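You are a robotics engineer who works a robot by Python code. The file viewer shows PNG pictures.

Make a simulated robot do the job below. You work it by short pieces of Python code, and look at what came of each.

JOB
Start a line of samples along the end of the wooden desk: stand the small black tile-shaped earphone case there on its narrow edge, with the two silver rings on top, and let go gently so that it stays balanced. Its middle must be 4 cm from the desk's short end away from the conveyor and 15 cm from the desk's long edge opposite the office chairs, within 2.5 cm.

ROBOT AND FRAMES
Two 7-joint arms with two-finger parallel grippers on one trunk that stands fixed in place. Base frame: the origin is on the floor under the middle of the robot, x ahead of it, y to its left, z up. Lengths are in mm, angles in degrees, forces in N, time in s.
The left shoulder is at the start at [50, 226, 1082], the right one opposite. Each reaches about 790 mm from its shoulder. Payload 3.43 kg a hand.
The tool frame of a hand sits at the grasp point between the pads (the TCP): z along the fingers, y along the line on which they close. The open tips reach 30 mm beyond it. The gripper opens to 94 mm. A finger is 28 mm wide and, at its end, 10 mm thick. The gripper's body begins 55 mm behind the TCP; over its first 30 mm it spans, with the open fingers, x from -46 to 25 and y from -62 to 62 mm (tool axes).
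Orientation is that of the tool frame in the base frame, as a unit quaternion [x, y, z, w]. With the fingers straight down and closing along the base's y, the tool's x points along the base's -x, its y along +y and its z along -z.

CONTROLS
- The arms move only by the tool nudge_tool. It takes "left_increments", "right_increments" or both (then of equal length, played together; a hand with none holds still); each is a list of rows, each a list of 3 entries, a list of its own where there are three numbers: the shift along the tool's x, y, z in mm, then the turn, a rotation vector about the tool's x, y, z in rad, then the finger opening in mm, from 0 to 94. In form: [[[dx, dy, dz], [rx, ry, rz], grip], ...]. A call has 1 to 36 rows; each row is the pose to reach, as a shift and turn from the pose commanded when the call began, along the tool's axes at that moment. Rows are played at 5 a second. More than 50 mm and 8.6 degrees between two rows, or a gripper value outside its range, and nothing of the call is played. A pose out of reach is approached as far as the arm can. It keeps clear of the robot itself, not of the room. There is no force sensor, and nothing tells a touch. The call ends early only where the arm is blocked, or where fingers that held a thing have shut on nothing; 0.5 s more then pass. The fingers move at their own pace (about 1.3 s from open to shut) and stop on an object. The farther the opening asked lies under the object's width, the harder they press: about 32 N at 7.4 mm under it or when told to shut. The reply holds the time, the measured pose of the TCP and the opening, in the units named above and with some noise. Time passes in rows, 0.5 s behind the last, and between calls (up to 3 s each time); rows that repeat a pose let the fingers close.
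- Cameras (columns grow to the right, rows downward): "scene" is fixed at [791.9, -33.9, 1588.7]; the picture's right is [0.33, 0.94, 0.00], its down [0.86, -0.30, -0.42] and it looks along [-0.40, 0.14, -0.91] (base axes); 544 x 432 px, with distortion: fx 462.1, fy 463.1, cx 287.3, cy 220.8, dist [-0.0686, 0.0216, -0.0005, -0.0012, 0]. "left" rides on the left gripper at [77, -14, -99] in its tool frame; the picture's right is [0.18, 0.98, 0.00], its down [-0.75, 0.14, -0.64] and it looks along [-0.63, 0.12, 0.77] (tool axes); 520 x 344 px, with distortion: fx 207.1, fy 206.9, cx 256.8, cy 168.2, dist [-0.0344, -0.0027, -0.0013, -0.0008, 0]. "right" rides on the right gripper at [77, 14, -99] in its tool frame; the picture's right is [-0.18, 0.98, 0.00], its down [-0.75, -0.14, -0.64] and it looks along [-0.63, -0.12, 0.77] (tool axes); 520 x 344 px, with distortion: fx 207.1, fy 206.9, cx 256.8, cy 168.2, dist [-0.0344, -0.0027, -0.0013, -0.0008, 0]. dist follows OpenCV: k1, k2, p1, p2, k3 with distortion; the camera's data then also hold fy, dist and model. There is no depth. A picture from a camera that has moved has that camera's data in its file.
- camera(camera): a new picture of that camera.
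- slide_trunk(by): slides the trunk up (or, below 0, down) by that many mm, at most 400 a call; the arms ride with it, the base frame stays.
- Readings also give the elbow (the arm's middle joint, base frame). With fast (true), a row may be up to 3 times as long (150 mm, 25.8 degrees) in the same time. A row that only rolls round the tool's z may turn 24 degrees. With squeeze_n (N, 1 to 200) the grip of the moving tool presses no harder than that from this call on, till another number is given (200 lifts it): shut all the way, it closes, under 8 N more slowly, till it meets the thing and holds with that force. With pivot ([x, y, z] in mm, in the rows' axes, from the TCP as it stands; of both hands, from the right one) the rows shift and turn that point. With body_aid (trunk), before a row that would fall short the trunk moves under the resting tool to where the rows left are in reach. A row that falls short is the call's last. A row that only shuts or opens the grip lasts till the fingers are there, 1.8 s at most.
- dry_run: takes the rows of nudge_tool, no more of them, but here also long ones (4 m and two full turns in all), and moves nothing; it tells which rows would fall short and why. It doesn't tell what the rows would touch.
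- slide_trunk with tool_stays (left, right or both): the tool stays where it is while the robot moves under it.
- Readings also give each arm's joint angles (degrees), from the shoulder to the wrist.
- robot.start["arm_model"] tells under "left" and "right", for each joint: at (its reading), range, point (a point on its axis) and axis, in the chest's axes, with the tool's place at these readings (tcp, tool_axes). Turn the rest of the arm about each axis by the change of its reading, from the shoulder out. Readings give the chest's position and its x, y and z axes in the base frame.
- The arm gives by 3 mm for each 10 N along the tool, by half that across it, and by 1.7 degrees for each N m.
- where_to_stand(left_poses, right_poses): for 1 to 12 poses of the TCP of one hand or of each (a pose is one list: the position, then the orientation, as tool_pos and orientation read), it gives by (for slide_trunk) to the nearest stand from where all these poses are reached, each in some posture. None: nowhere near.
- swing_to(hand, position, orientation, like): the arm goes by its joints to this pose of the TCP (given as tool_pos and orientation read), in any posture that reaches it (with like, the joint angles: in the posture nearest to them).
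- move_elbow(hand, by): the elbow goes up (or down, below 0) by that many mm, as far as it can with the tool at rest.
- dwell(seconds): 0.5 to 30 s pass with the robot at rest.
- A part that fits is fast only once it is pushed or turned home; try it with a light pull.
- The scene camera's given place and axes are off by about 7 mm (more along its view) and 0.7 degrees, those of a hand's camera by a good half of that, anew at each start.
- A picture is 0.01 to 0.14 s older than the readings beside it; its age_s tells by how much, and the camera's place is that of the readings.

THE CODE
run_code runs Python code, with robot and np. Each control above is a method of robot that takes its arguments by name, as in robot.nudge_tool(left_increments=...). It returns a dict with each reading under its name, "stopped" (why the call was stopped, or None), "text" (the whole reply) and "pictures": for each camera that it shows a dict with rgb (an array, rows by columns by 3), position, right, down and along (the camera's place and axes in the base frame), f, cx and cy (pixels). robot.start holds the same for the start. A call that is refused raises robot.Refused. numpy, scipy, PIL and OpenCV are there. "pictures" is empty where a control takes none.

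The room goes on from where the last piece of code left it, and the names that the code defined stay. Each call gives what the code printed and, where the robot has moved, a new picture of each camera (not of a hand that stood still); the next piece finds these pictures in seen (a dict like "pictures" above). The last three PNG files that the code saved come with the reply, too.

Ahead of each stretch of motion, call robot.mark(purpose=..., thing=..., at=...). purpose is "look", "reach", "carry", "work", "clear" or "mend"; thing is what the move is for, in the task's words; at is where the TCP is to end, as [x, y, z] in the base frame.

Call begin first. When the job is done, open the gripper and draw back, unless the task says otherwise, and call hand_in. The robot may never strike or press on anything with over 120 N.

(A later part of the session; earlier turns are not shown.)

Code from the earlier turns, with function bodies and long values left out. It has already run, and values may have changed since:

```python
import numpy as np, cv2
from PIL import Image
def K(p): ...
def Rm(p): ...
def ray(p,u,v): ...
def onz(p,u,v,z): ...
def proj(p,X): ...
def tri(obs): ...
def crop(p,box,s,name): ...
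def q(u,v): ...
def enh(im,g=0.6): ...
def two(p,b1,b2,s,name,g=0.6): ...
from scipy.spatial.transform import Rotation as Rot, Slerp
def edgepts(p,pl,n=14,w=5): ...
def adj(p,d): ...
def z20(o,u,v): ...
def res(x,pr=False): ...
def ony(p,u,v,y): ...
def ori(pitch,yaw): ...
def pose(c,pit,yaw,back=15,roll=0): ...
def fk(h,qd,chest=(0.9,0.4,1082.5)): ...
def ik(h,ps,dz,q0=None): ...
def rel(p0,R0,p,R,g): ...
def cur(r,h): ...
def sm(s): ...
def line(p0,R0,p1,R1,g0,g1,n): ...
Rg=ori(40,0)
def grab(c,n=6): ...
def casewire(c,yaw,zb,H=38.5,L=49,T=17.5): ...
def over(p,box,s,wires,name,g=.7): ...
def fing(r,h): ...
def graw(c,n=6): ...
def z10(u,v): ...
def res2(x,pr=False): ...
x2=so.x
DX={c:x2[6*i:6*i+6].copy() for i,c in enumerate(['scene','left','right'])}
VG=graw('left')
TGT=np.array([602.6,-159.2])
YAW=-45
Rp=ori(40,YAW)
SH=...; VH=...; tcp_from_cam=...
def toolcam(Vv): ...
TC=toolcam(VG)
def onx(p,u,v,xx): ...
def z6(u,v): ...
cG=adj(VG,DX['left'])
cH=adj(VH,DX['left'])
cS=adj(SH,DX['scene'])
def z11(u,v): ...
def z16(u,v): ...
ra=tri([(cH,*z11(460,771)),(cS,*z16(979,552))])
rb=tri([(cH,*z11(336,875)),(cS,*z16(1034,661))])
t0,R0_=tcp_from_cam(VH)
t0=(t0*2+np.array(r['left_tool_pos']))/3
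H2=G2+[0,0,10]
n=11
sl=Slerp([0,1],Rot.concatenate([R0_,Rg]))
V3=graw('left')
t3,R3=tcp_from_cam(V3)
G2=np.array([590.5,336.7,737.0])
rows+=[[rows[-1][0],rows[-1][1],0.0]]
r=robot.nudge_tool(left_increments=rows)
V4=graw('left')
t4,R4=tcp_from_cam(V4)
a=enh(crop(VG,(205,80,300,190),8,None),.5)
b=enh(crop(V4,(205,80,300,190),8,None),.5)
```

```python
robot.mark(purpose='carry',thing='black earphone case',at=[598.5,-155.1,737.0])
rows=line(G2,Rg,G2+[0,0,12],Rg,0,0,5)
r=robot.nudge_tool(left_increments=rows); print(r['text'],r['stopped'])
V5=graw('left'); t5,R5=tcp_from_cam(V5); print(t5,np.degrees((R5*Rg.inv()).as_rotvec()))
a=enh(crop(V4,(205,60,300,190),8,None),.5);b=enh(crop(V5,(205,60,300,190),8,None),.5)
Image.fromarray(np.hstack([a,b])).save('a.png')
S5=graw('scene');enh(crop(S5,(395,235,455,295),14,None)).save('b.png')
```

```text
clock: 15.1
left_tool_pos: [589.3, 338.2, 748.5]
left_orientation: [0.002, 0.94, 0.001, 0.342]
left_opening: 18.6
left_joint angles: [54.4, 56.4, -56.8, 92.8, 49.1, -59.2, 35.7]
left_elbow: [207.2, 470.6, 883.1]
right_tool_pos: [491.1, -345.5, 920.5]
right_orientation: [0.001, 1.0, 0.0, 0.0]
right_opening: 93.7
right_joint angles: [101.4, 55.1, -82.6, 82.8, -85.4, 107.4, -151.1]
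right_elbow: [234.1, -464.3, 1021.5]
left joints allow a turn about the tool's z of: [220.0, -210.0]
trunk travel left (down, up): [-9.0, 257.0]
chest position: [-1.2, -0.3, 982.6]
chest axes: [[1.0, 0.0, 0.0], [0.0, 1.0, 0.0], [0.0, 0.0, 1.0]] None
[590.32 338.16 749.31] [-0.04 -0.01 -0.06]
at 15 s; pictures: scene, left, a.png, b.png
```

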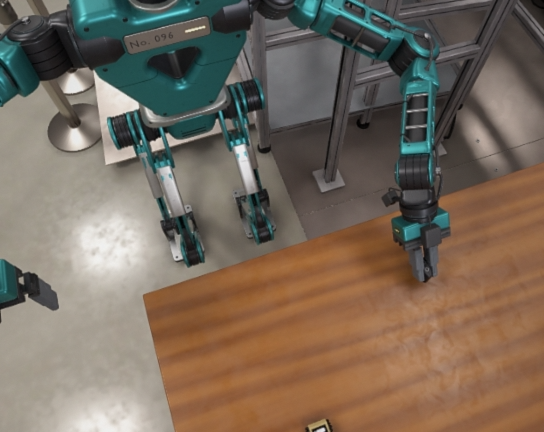

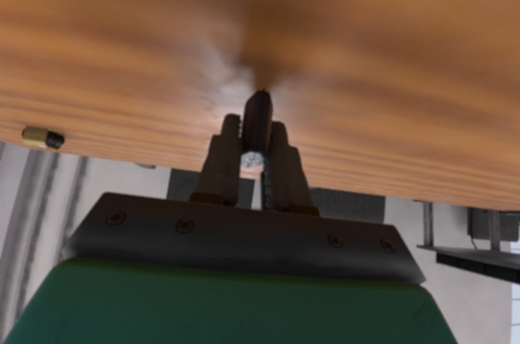

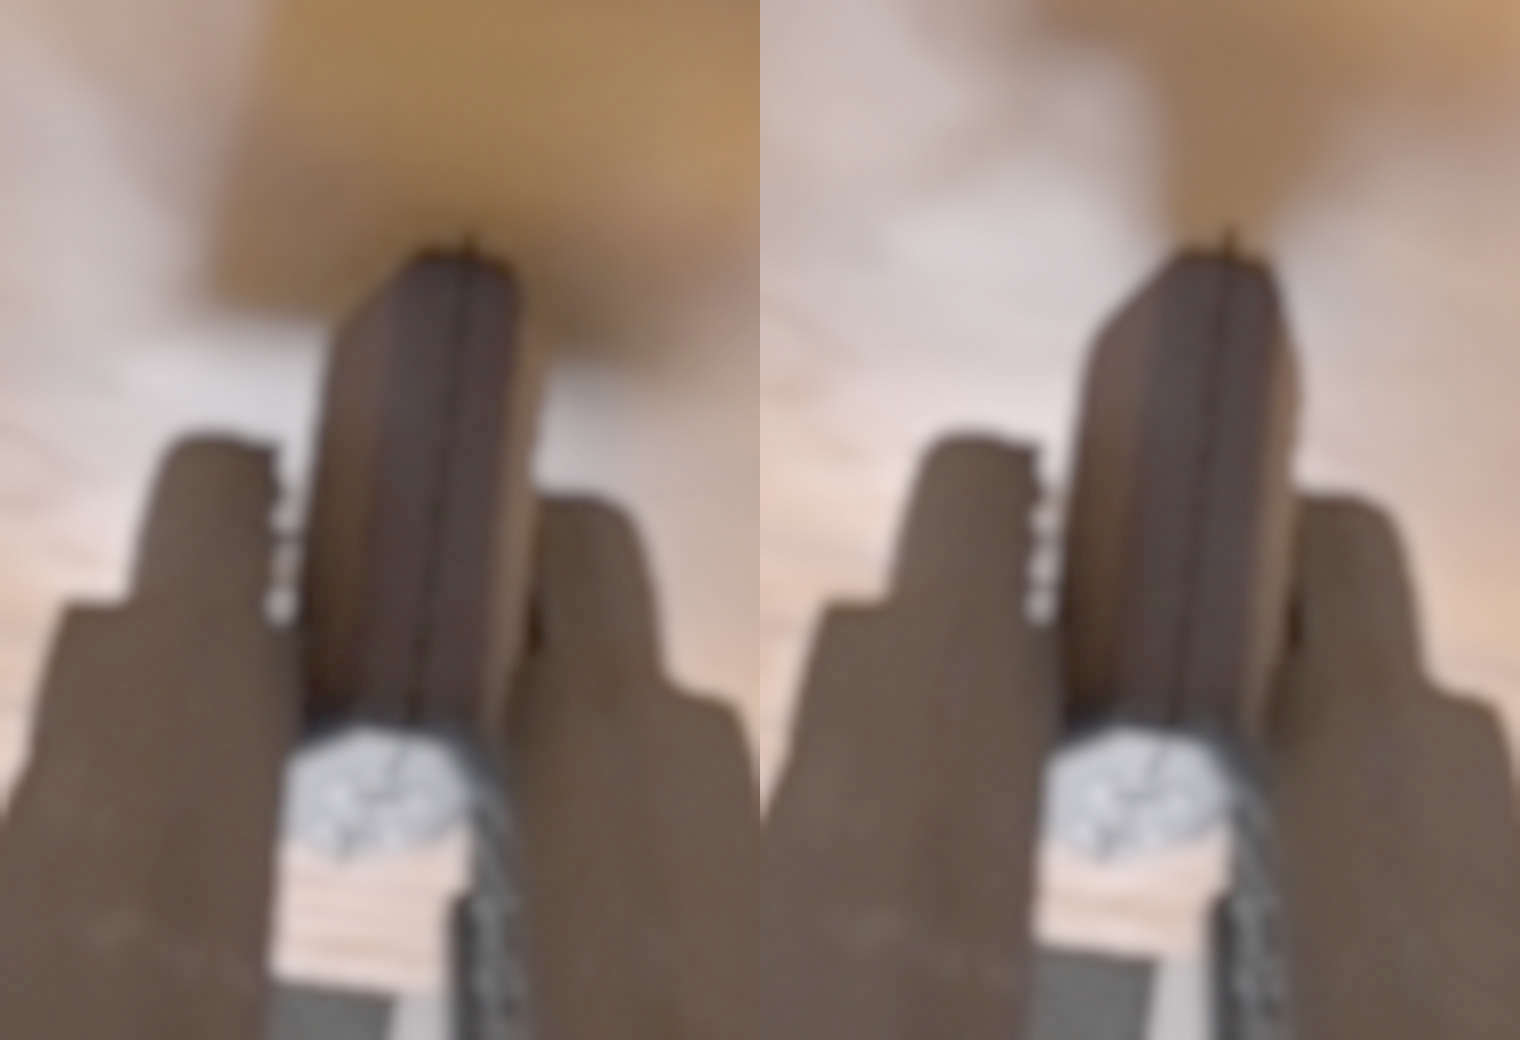

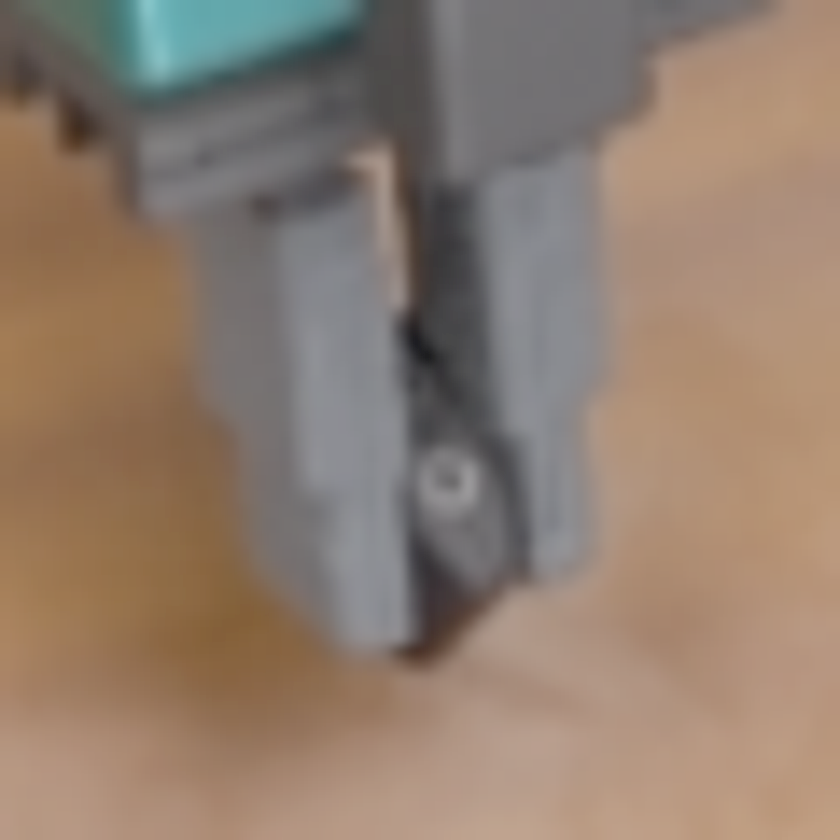

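```python
PL=np.r_[TGT-5.9*np.array([np.cos(np.radians(YAW)),np.sin(np.radians(YAW))]),G2[2]]
C0=G2+[0,0,12]
n=26; rows=[];pts=[]
for i in range(1,n+1):
    s=sm(np.clip(i/(n-1),0,1))
    z=12+16*sm(min(i/6,1))-22*sm(np.clip((i-(n-8))/8,0,1))
    p=G2+(PL-G2)*s+[-15*np.sin(np.pi*s),0,z]; pts.append(p)
    rows.append(rel(C0,Rg,p,ori(40,YAW*s),0))
d=robot.dry_run(left_increments=rows+[rel(C0,Rg,PL-[0,0,5],Rp,0)]); print(d['text'])
if 'every row' in d['text']:
    robot.mark(purpose='carry',thing='black earphone case',at=list(map(float,PL)))
    r=robot.nudge_tool(left_increments=rows); print(r['text'],r['stopped'])
    V6=graw('left');S6=graw('scene');W6=graw('right')
    t6,R6=tcp_from_cam(V6); print(PL,t6,np.degrees((R6*Rp.inv()).as_rotvec()))
    a=enh(crop(V4,(205,60,300,190),8,None),.5);b=enh(crop(V6,(205,60,300,190),8,None),.5)
    Image.fromarray(np.hstack([a,b])).save('a.png')
    over(adj(S6,DX['scene']),(120,270,260,410),7,casewire(TGT,YAW,706,36.3,47),'b.png')
    over(adj(W6,DX['right']),(350,50,460,160),9,casewire(TGT,YAW,706,36.3,47),'c.png')
```

```text
every row is in reach
clock: 20.7
left_tool_pos: [596.8, -155.6, 740.1]
left_orientation: [0.359, 0.868, -0.13, 0.319]
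left_opening: 18.5
left_joint angles: [67.8, -8.2, -69.4, 52.2, 49.7, -54.5, 12.8]
left_elbow: [331.4, 165.2, 876.9]
right_tool_pos: [491.1, -345.4, 920.5]
right_orientation: [0.001, 1.0, 0.0, 0.0]
right_opening: 93.7
right_joint angles: [101.4, 55.1, -82.6, 82.8, -85.4, 107.4, -151.1]
right_elbow: [234.1, -464.3, 1021.5]
left joints allow a turn about the tool's z of: [190.0, -170.0]
trunk travel left (down, up): [-9.0, 257.0]
chest position: [-1.2, -0.3, 982.8]
chest axes: [[1.0, 0.0, 0.0], [0.0, 1.0, 0.0], [0.0, 0.0, 1.0]] None
[ 598.43 -155.03  737.  ] [ 598.21 -152.27  741.51] [-0.13 -0.2   0.33]
at 21 s; pictures: scene, left, a.png, b.png, c.png
```

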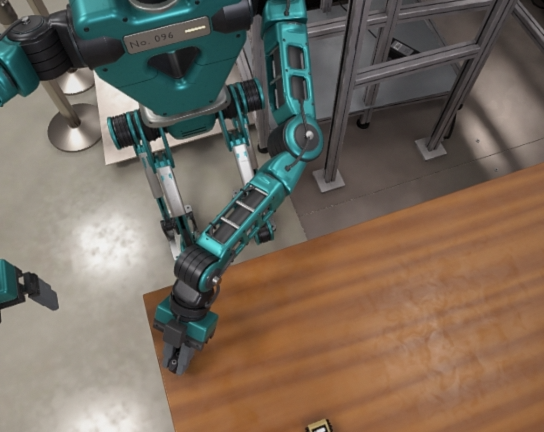

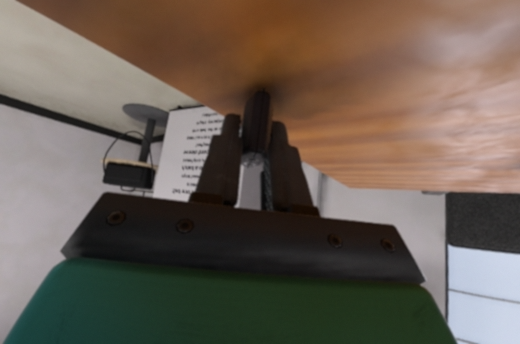

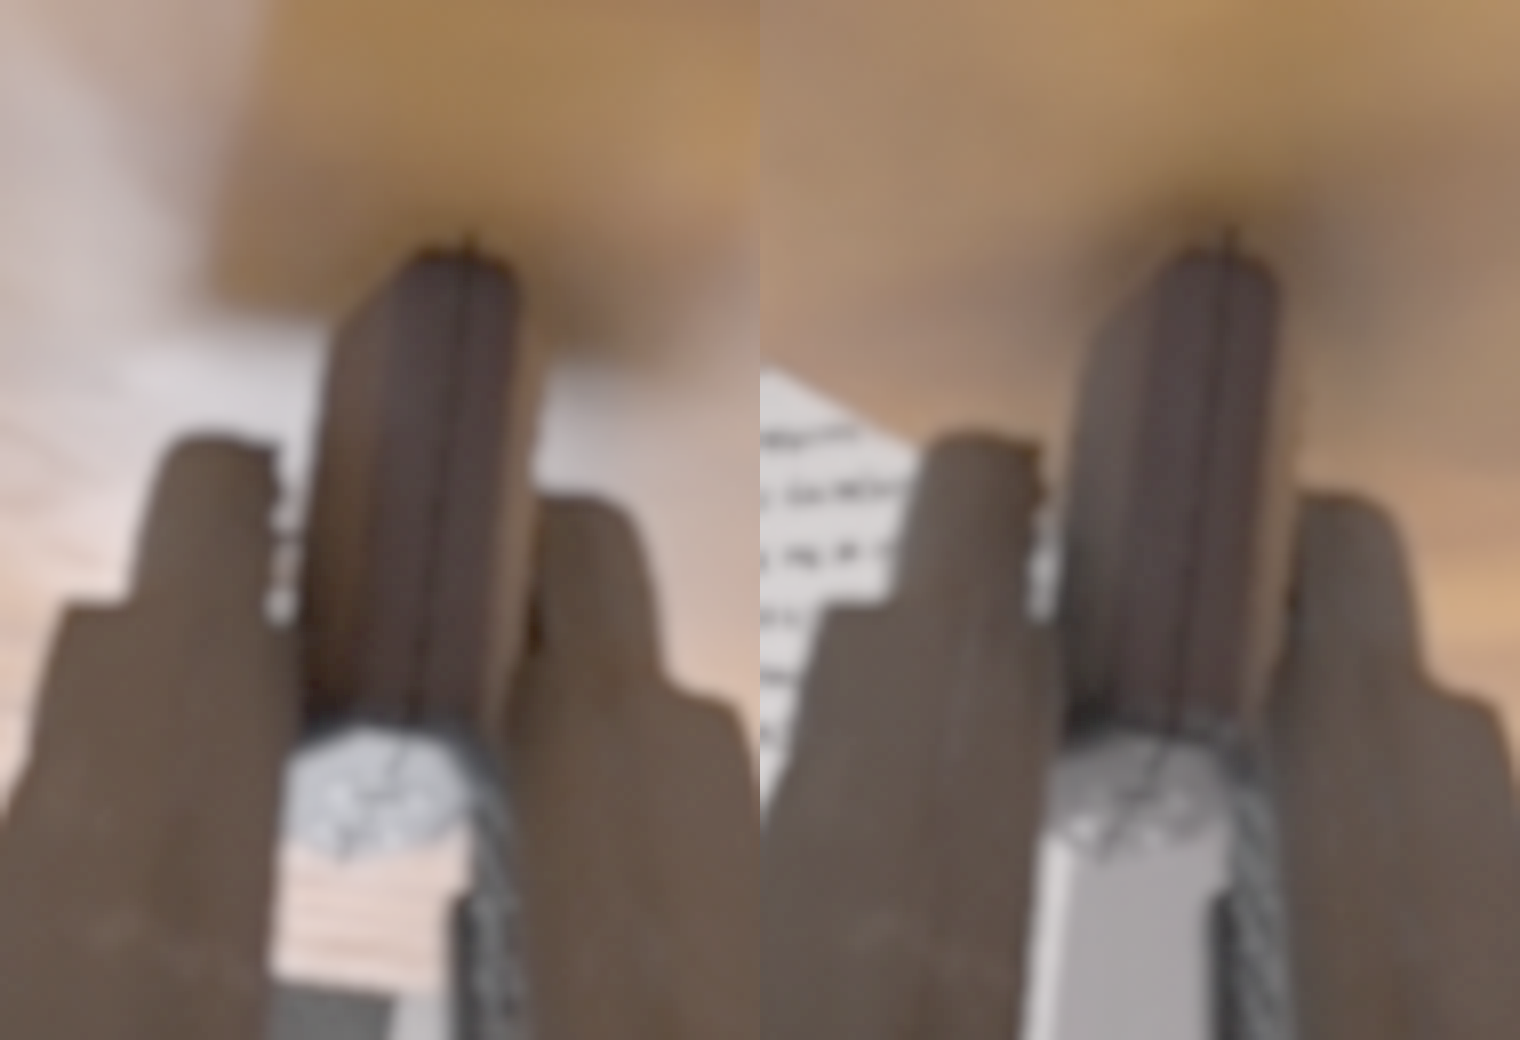

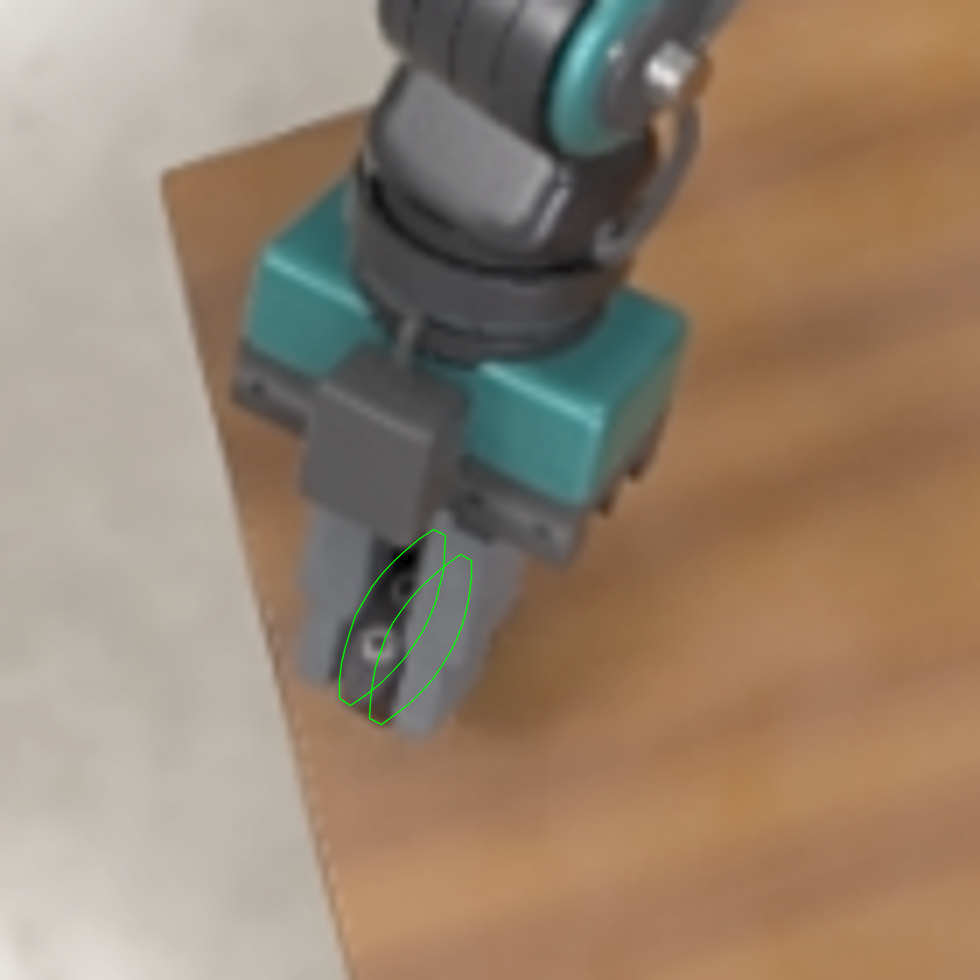

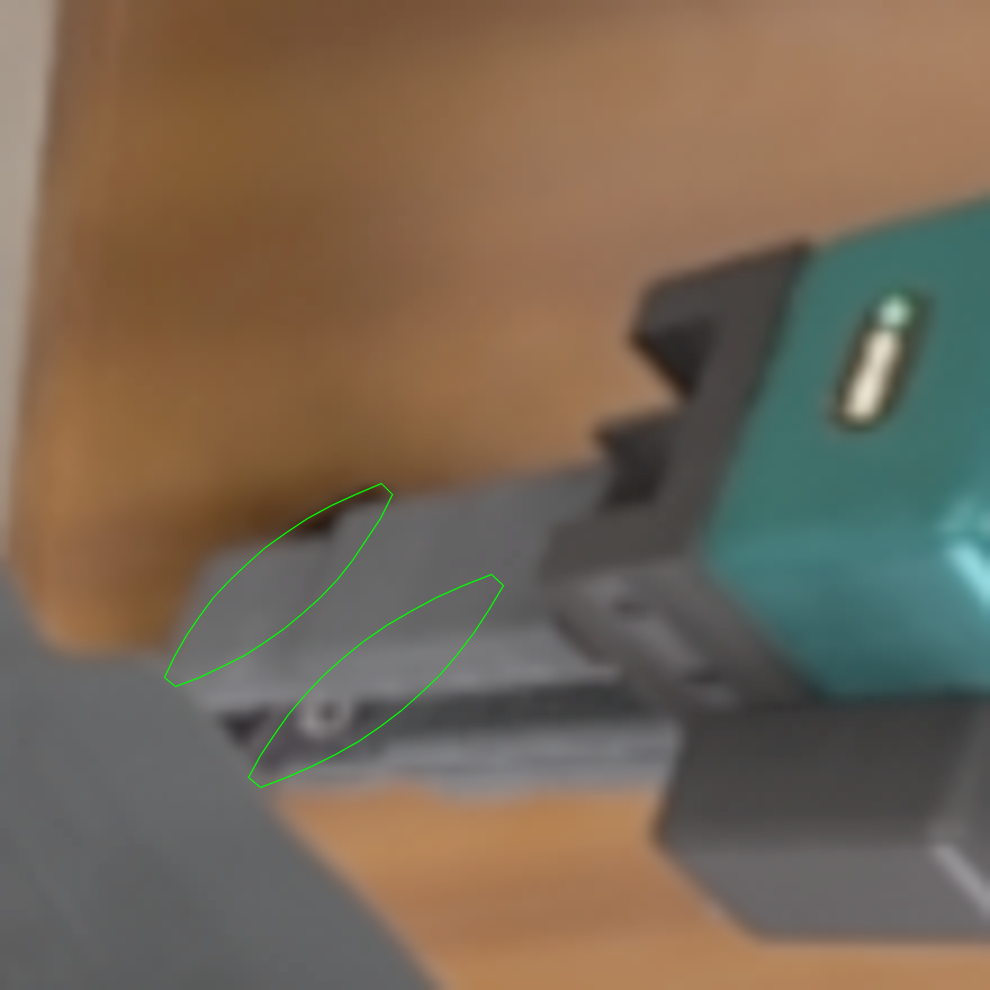

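```python
robot.mark(purpose='carry',thing='black earphone case',at=list(map(float,PL)))
rows=line(PL,Rp,PL+[0,0,-4.6],Rp,0,0,4)
r=robot.nudge_tool(left_increments=rows); print(r['text'],r['stopped'])
V7=graw('left'); t7,R7=tcp_from_cam(V7); print(t4,t7,np.degrees((R7*Rp.inv()).as_rotvec()))
Image.fromarray(np.hstack([enh(crop(v,(220,70,290,175),8,None),.6) for v in(V4,V6,V7)])).save('a.png')
for v in (V6,V7):
    c=adj(v,DX['left']); e=np.r_[edgepts(v,[(25,3),(120,56),(215,112)],3,9),edgepts(v,[(308,166),(348,186)],2,6)]
    print(np.array([onz(c,*k,700)[:2] for k in e]).T)
```

```text
clock: 21.7
left_tool_pos: [598.3, -155.3, 737.7]
left_orientation: [0.359, 0.868, -0.13, 0.319]
left_opening: 18.5
left_joint angles: [67.6, -8.6, -69.4, 51.4, 49.7, -54.0, 12.5]
left_elbow: [324.8, 162.8, 872.0]
right_tool_pos: [491.1, -345.4, 920.5]
right_orientation: [0.001, 1.0, 0.0, 0.0]
right_opening: 93.7
right_joint angles: [101.4, 55.1, -82.6, 82.8, -85.4, 107.4, -151.1]
right_elbow: [234.1, -464.3, 1021.5]
left joints allow a turn about the tool's z of: [190.0, -170.0]
trunk travel left (down, up): [-9.0, 257.0]
chest position: [-1.2, -0.3, 982.8]
chest axes: [[1.0, 0.0, 0.0], [0.0, 1.0, 0.0], [0.0, 0.0, 1.0]] None
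[589.49 337.06 737.28] [ 597.87 -154.07  739.23] [-0.16 -0.25  0.27]
[[ 498.97  513.09  529.78  537.2   560.81  592.78  789.52  975.87]
 [-195.13 -195.23 -194.97 -195.04 -195.28 -194.99 -194.44 -194.06]]
[[ 498.48  512.5   529.1   536.44  559.88  591.64  789.38  974.55]
 [-196.96 -197.18 -196.98 -197.08 -197.2  -196.91 -197.49 -196.78]]
at 22 s; pictures: scene, a.png
```

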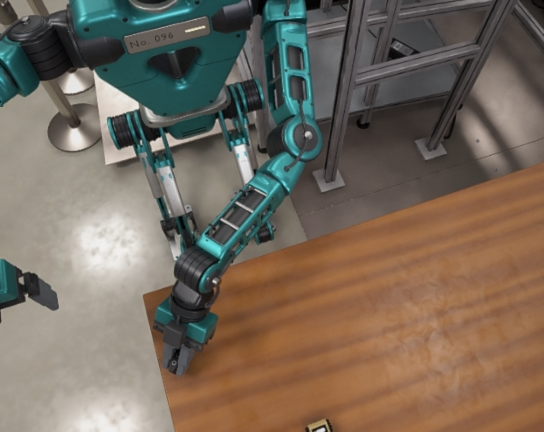

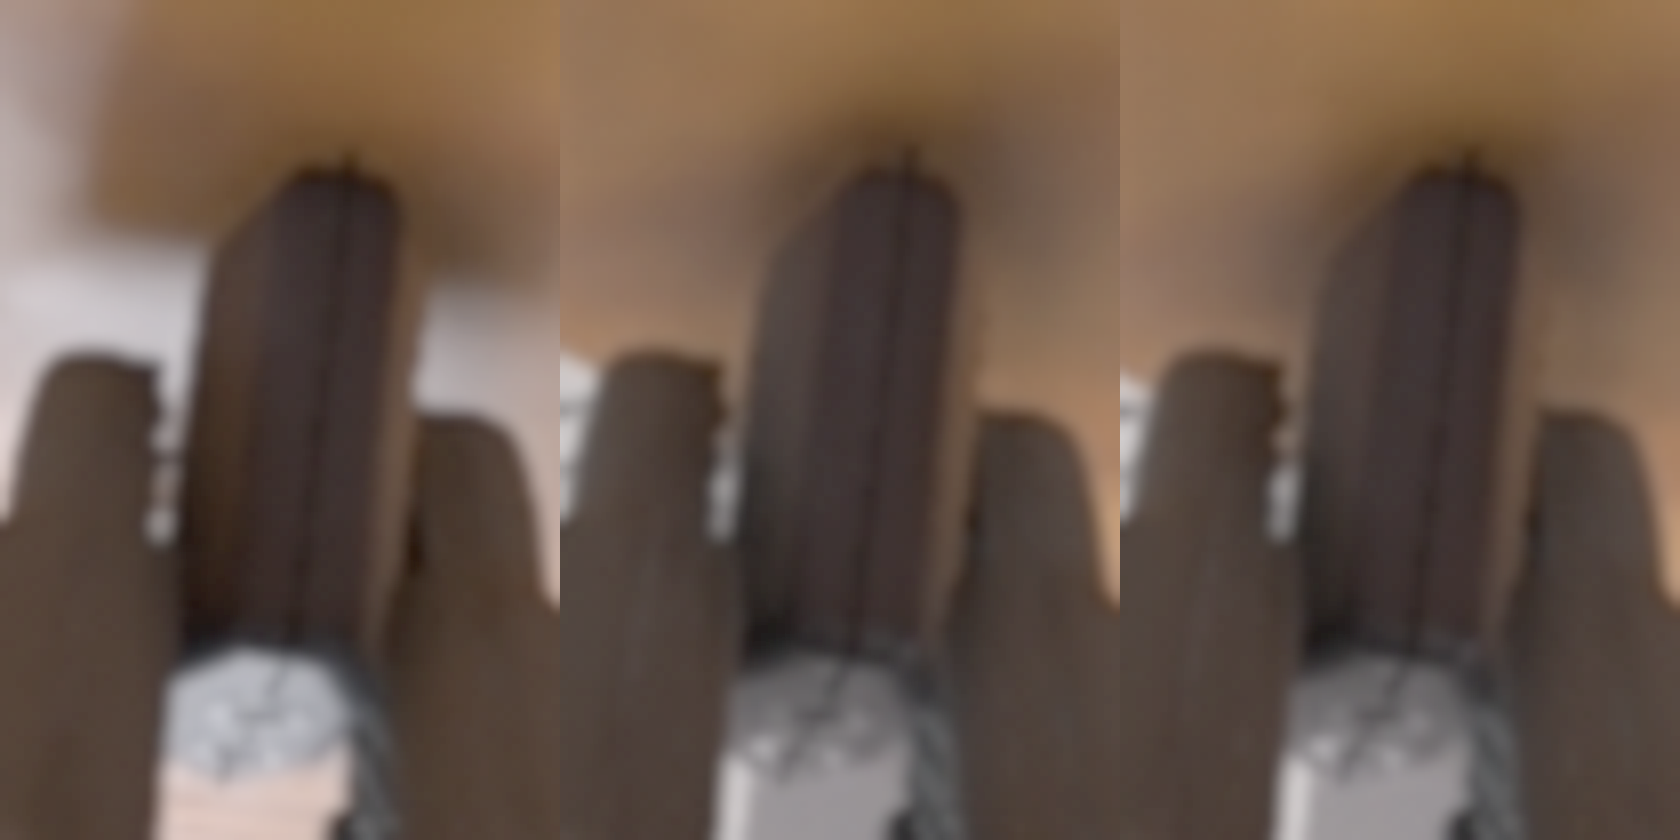

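```python
END=PL-Rp.apply([0,0,60])+[0,0,65]
robot.mark(purpose='clear',thing='black earphone case',at=list(map(float,END)))
rows=[rel(PL,Rp,PL+[0,0,dz],Rp,g) for dz,g in[(0.6,14),(1.2,17.5),(1.2,21),(1.2,24.5),(1.2,30),(1.2,37),(1.2,46)]]
r=robot.nudge_tool(left_increments=rows); print(r['text'],r['stopped'])
V8=graw('left')
Image.fromarray(np.hstack([enh(crop(v,(200,70,310,180),7,None),.6) for v in(V7,V8)])).save('a.png')
```

```text
clock: 24.1
left_tool_pos: [598.6, -154.9, 737.3]
left_orientation: [0.358, 0.869, -0.131, 0.316]
left_opening: 45.9
left_joint angles: [67.7, -8.8, -69.3, 50.9, 50.1, -54.2, 12.1]
left_elbow: [328.3, 156.6, 875.1]
right_tool_pos: [491.1, -345.5, 920.5]
right_orientation: [0.001, 1.0, 0.0, 0.0]
right_opening: 93.7
right_joint angles: [101.4, 55.1, -82.6, 82.8, -85.4, 107.4, -151.1]
right_elbow: [234.1, -464.3, 1021.5]
left joints allow a turn about the tool's z of: [190.0, -170.0]
trunk travel left (down, up): [-9.0, 257.0]
chest position: [-1.2, -0.3, 982.8]
chest axes: [[1.0, 0.0, 0.0], [0.0, 1.0, 0.0], [0.0, 0.0, 1.0]] None
at 24 s; pictures: scene, left, a.png
```

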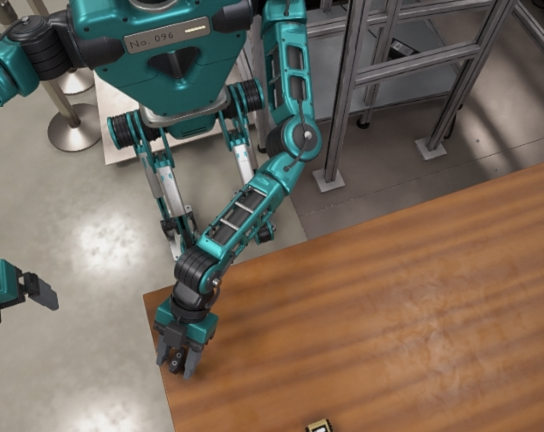

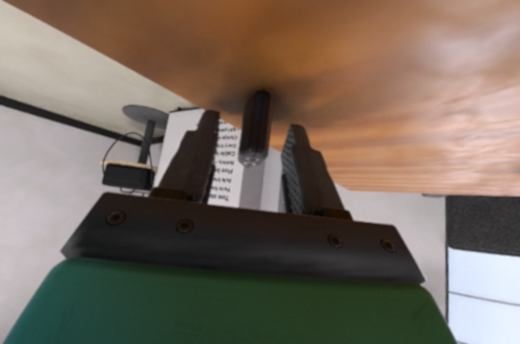

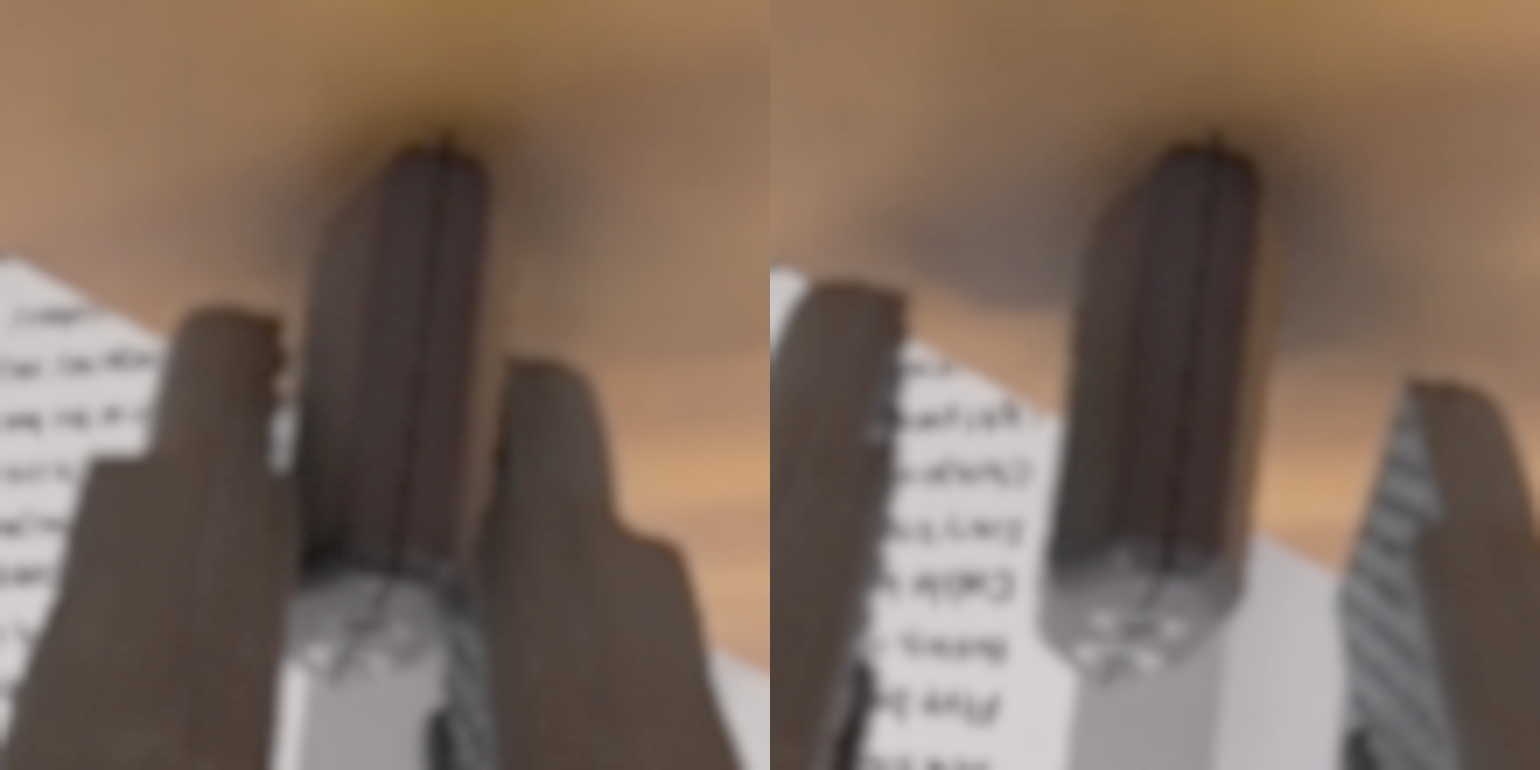

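```python
END=PL-Rp.apply([0,0,110])+[0,0,45]
rows=line(PL,Rp,END,Rp,46,80,8)
d=robot.dry_run(left_increments=rows); print(d['text'])
if 'every row' in d['text']:
    robot.mark(purpose='clear',thing='black earphone case',at=list(map(float,END)))
    r=robot.nudge_tool(left_increments=rows); print(r['text'],r['stopped'])
    S9=adj(graw('scene'),DX['scene']);W9=adj(graw('right'),DX['right']);V9=adj(graw('left'),DX['left'])
    over(S9,(150,335,200,385),18,casewire(TGT,YAW,700,36.3,47),'a.png')
    over(W9,(355,95,415,150),16,casewire(TGT,YAW,700,36.3,47),'b.png')
```

```text
every row is in reach
clock: 26.3
left_tool_pos: [548.5, -102.5, 866.2]
left_orientation: [0.36, 0.868, -0.13, 0.316]
left_opening: 80.9
left_joint angles: [75.3, 5.2, -64.5, 81.7, 54.6, -74.1, 23.7]
left_elbow: [344.0, 233.8, 913.8]
right_tool_pos: [491.1, -345.4, 920.5]
right_orientation: [0.001, 1.0, 0.0, 0.0]
right_opening: 93.7
right_joint angles: [101.3, 55.1, -82.6, 82.8, -85.4, 107.3, -151.1]
right_elbow: [234.1, -464.3, 1021.5]
left joints allow a turn about the tool's z of: [200.0, -170.0]
trunk travel left (down, up): [-9.0, 257.0]
chest position: [0.4, 1.0, 982.9]
chest axes: [[1.0, 0.0, 0.0], [0.0, 1.0, 0.0], [0.0, 0.0, 1.0]] None
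at 26 s; pictures: scene, left, a.png, b.png
```

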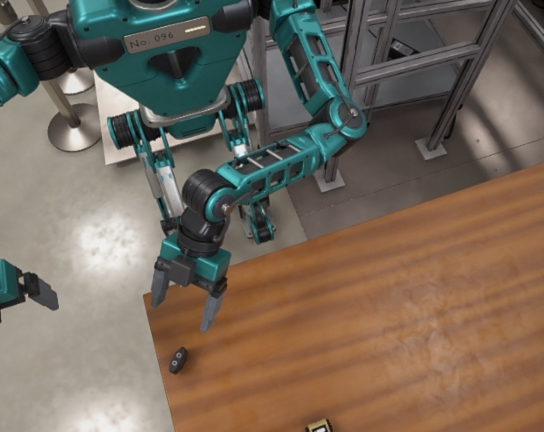

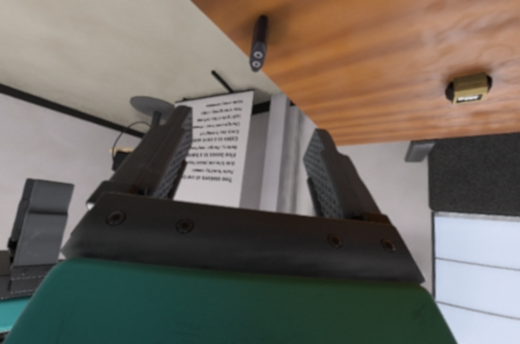

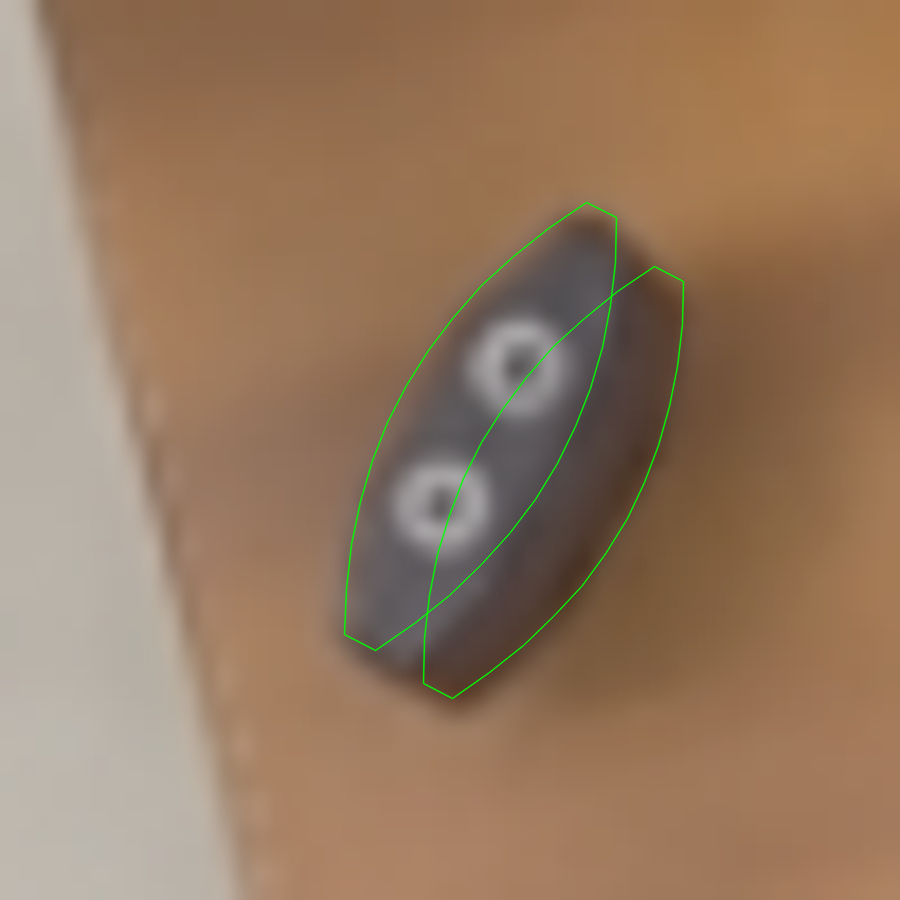

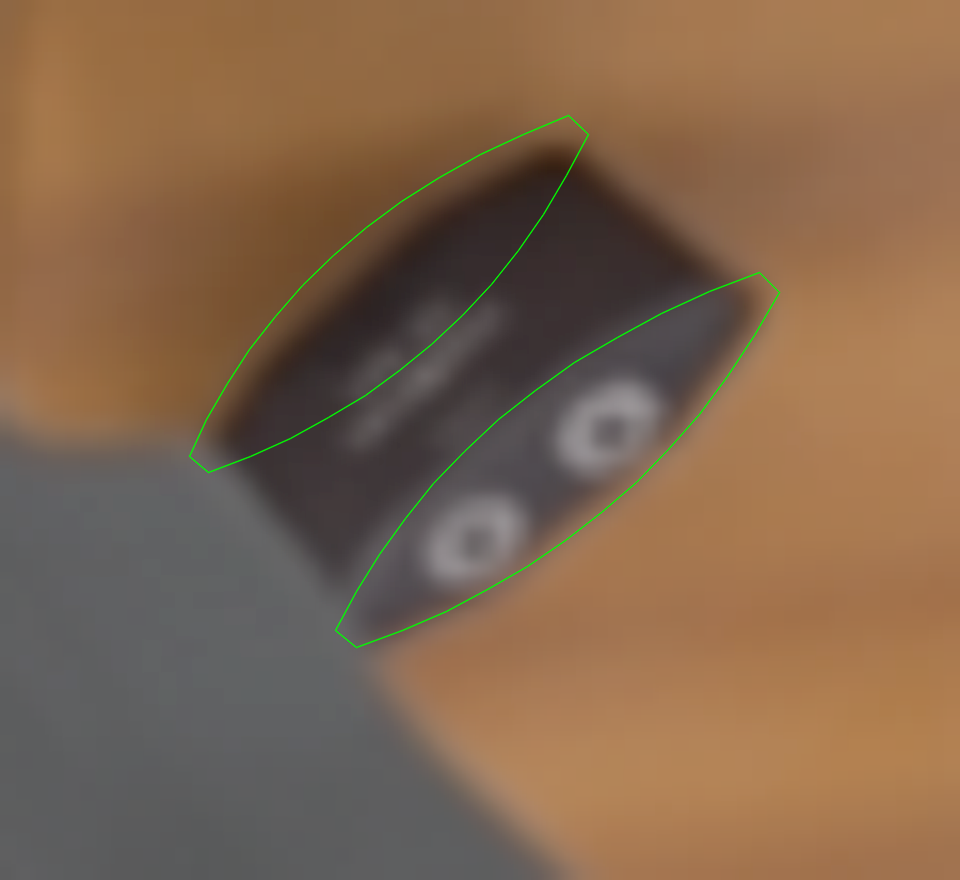

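```python
f1=lambda u,v:(150+u/18-.5,335+v/18-.5); f2=lambda u,v:(355+u/16-.5,95+v/16-.5)
a=tri([(S9,*f1(520,368)),(W9,*f2(609,429))]);b=tri([(S9,*f1(442,507)),(W9,*f2(475,540))])
m=(a[0]+b[0])/2; ya=np.radians(x2[21]); dd=m[:2]-x2[18:20]
print(a,b,'from long edge',dd@[np.cos(ya),np.sin(ya)],'from short end',dd@[-np.sin(ya),np.cos(ya)])
```

```text
(array([ 598.85, -154.38,  736.77]), [0.3, 0.3]) (array([ 609.38, -165.01,  736.67]), [0.2, 0.2]) from long edge 151.6079009988861 from short end 39.44442364133129
at 26 s; pictures: none, as the robot has not moved
```

Request:
hand_in()

```text
Handed in.
```

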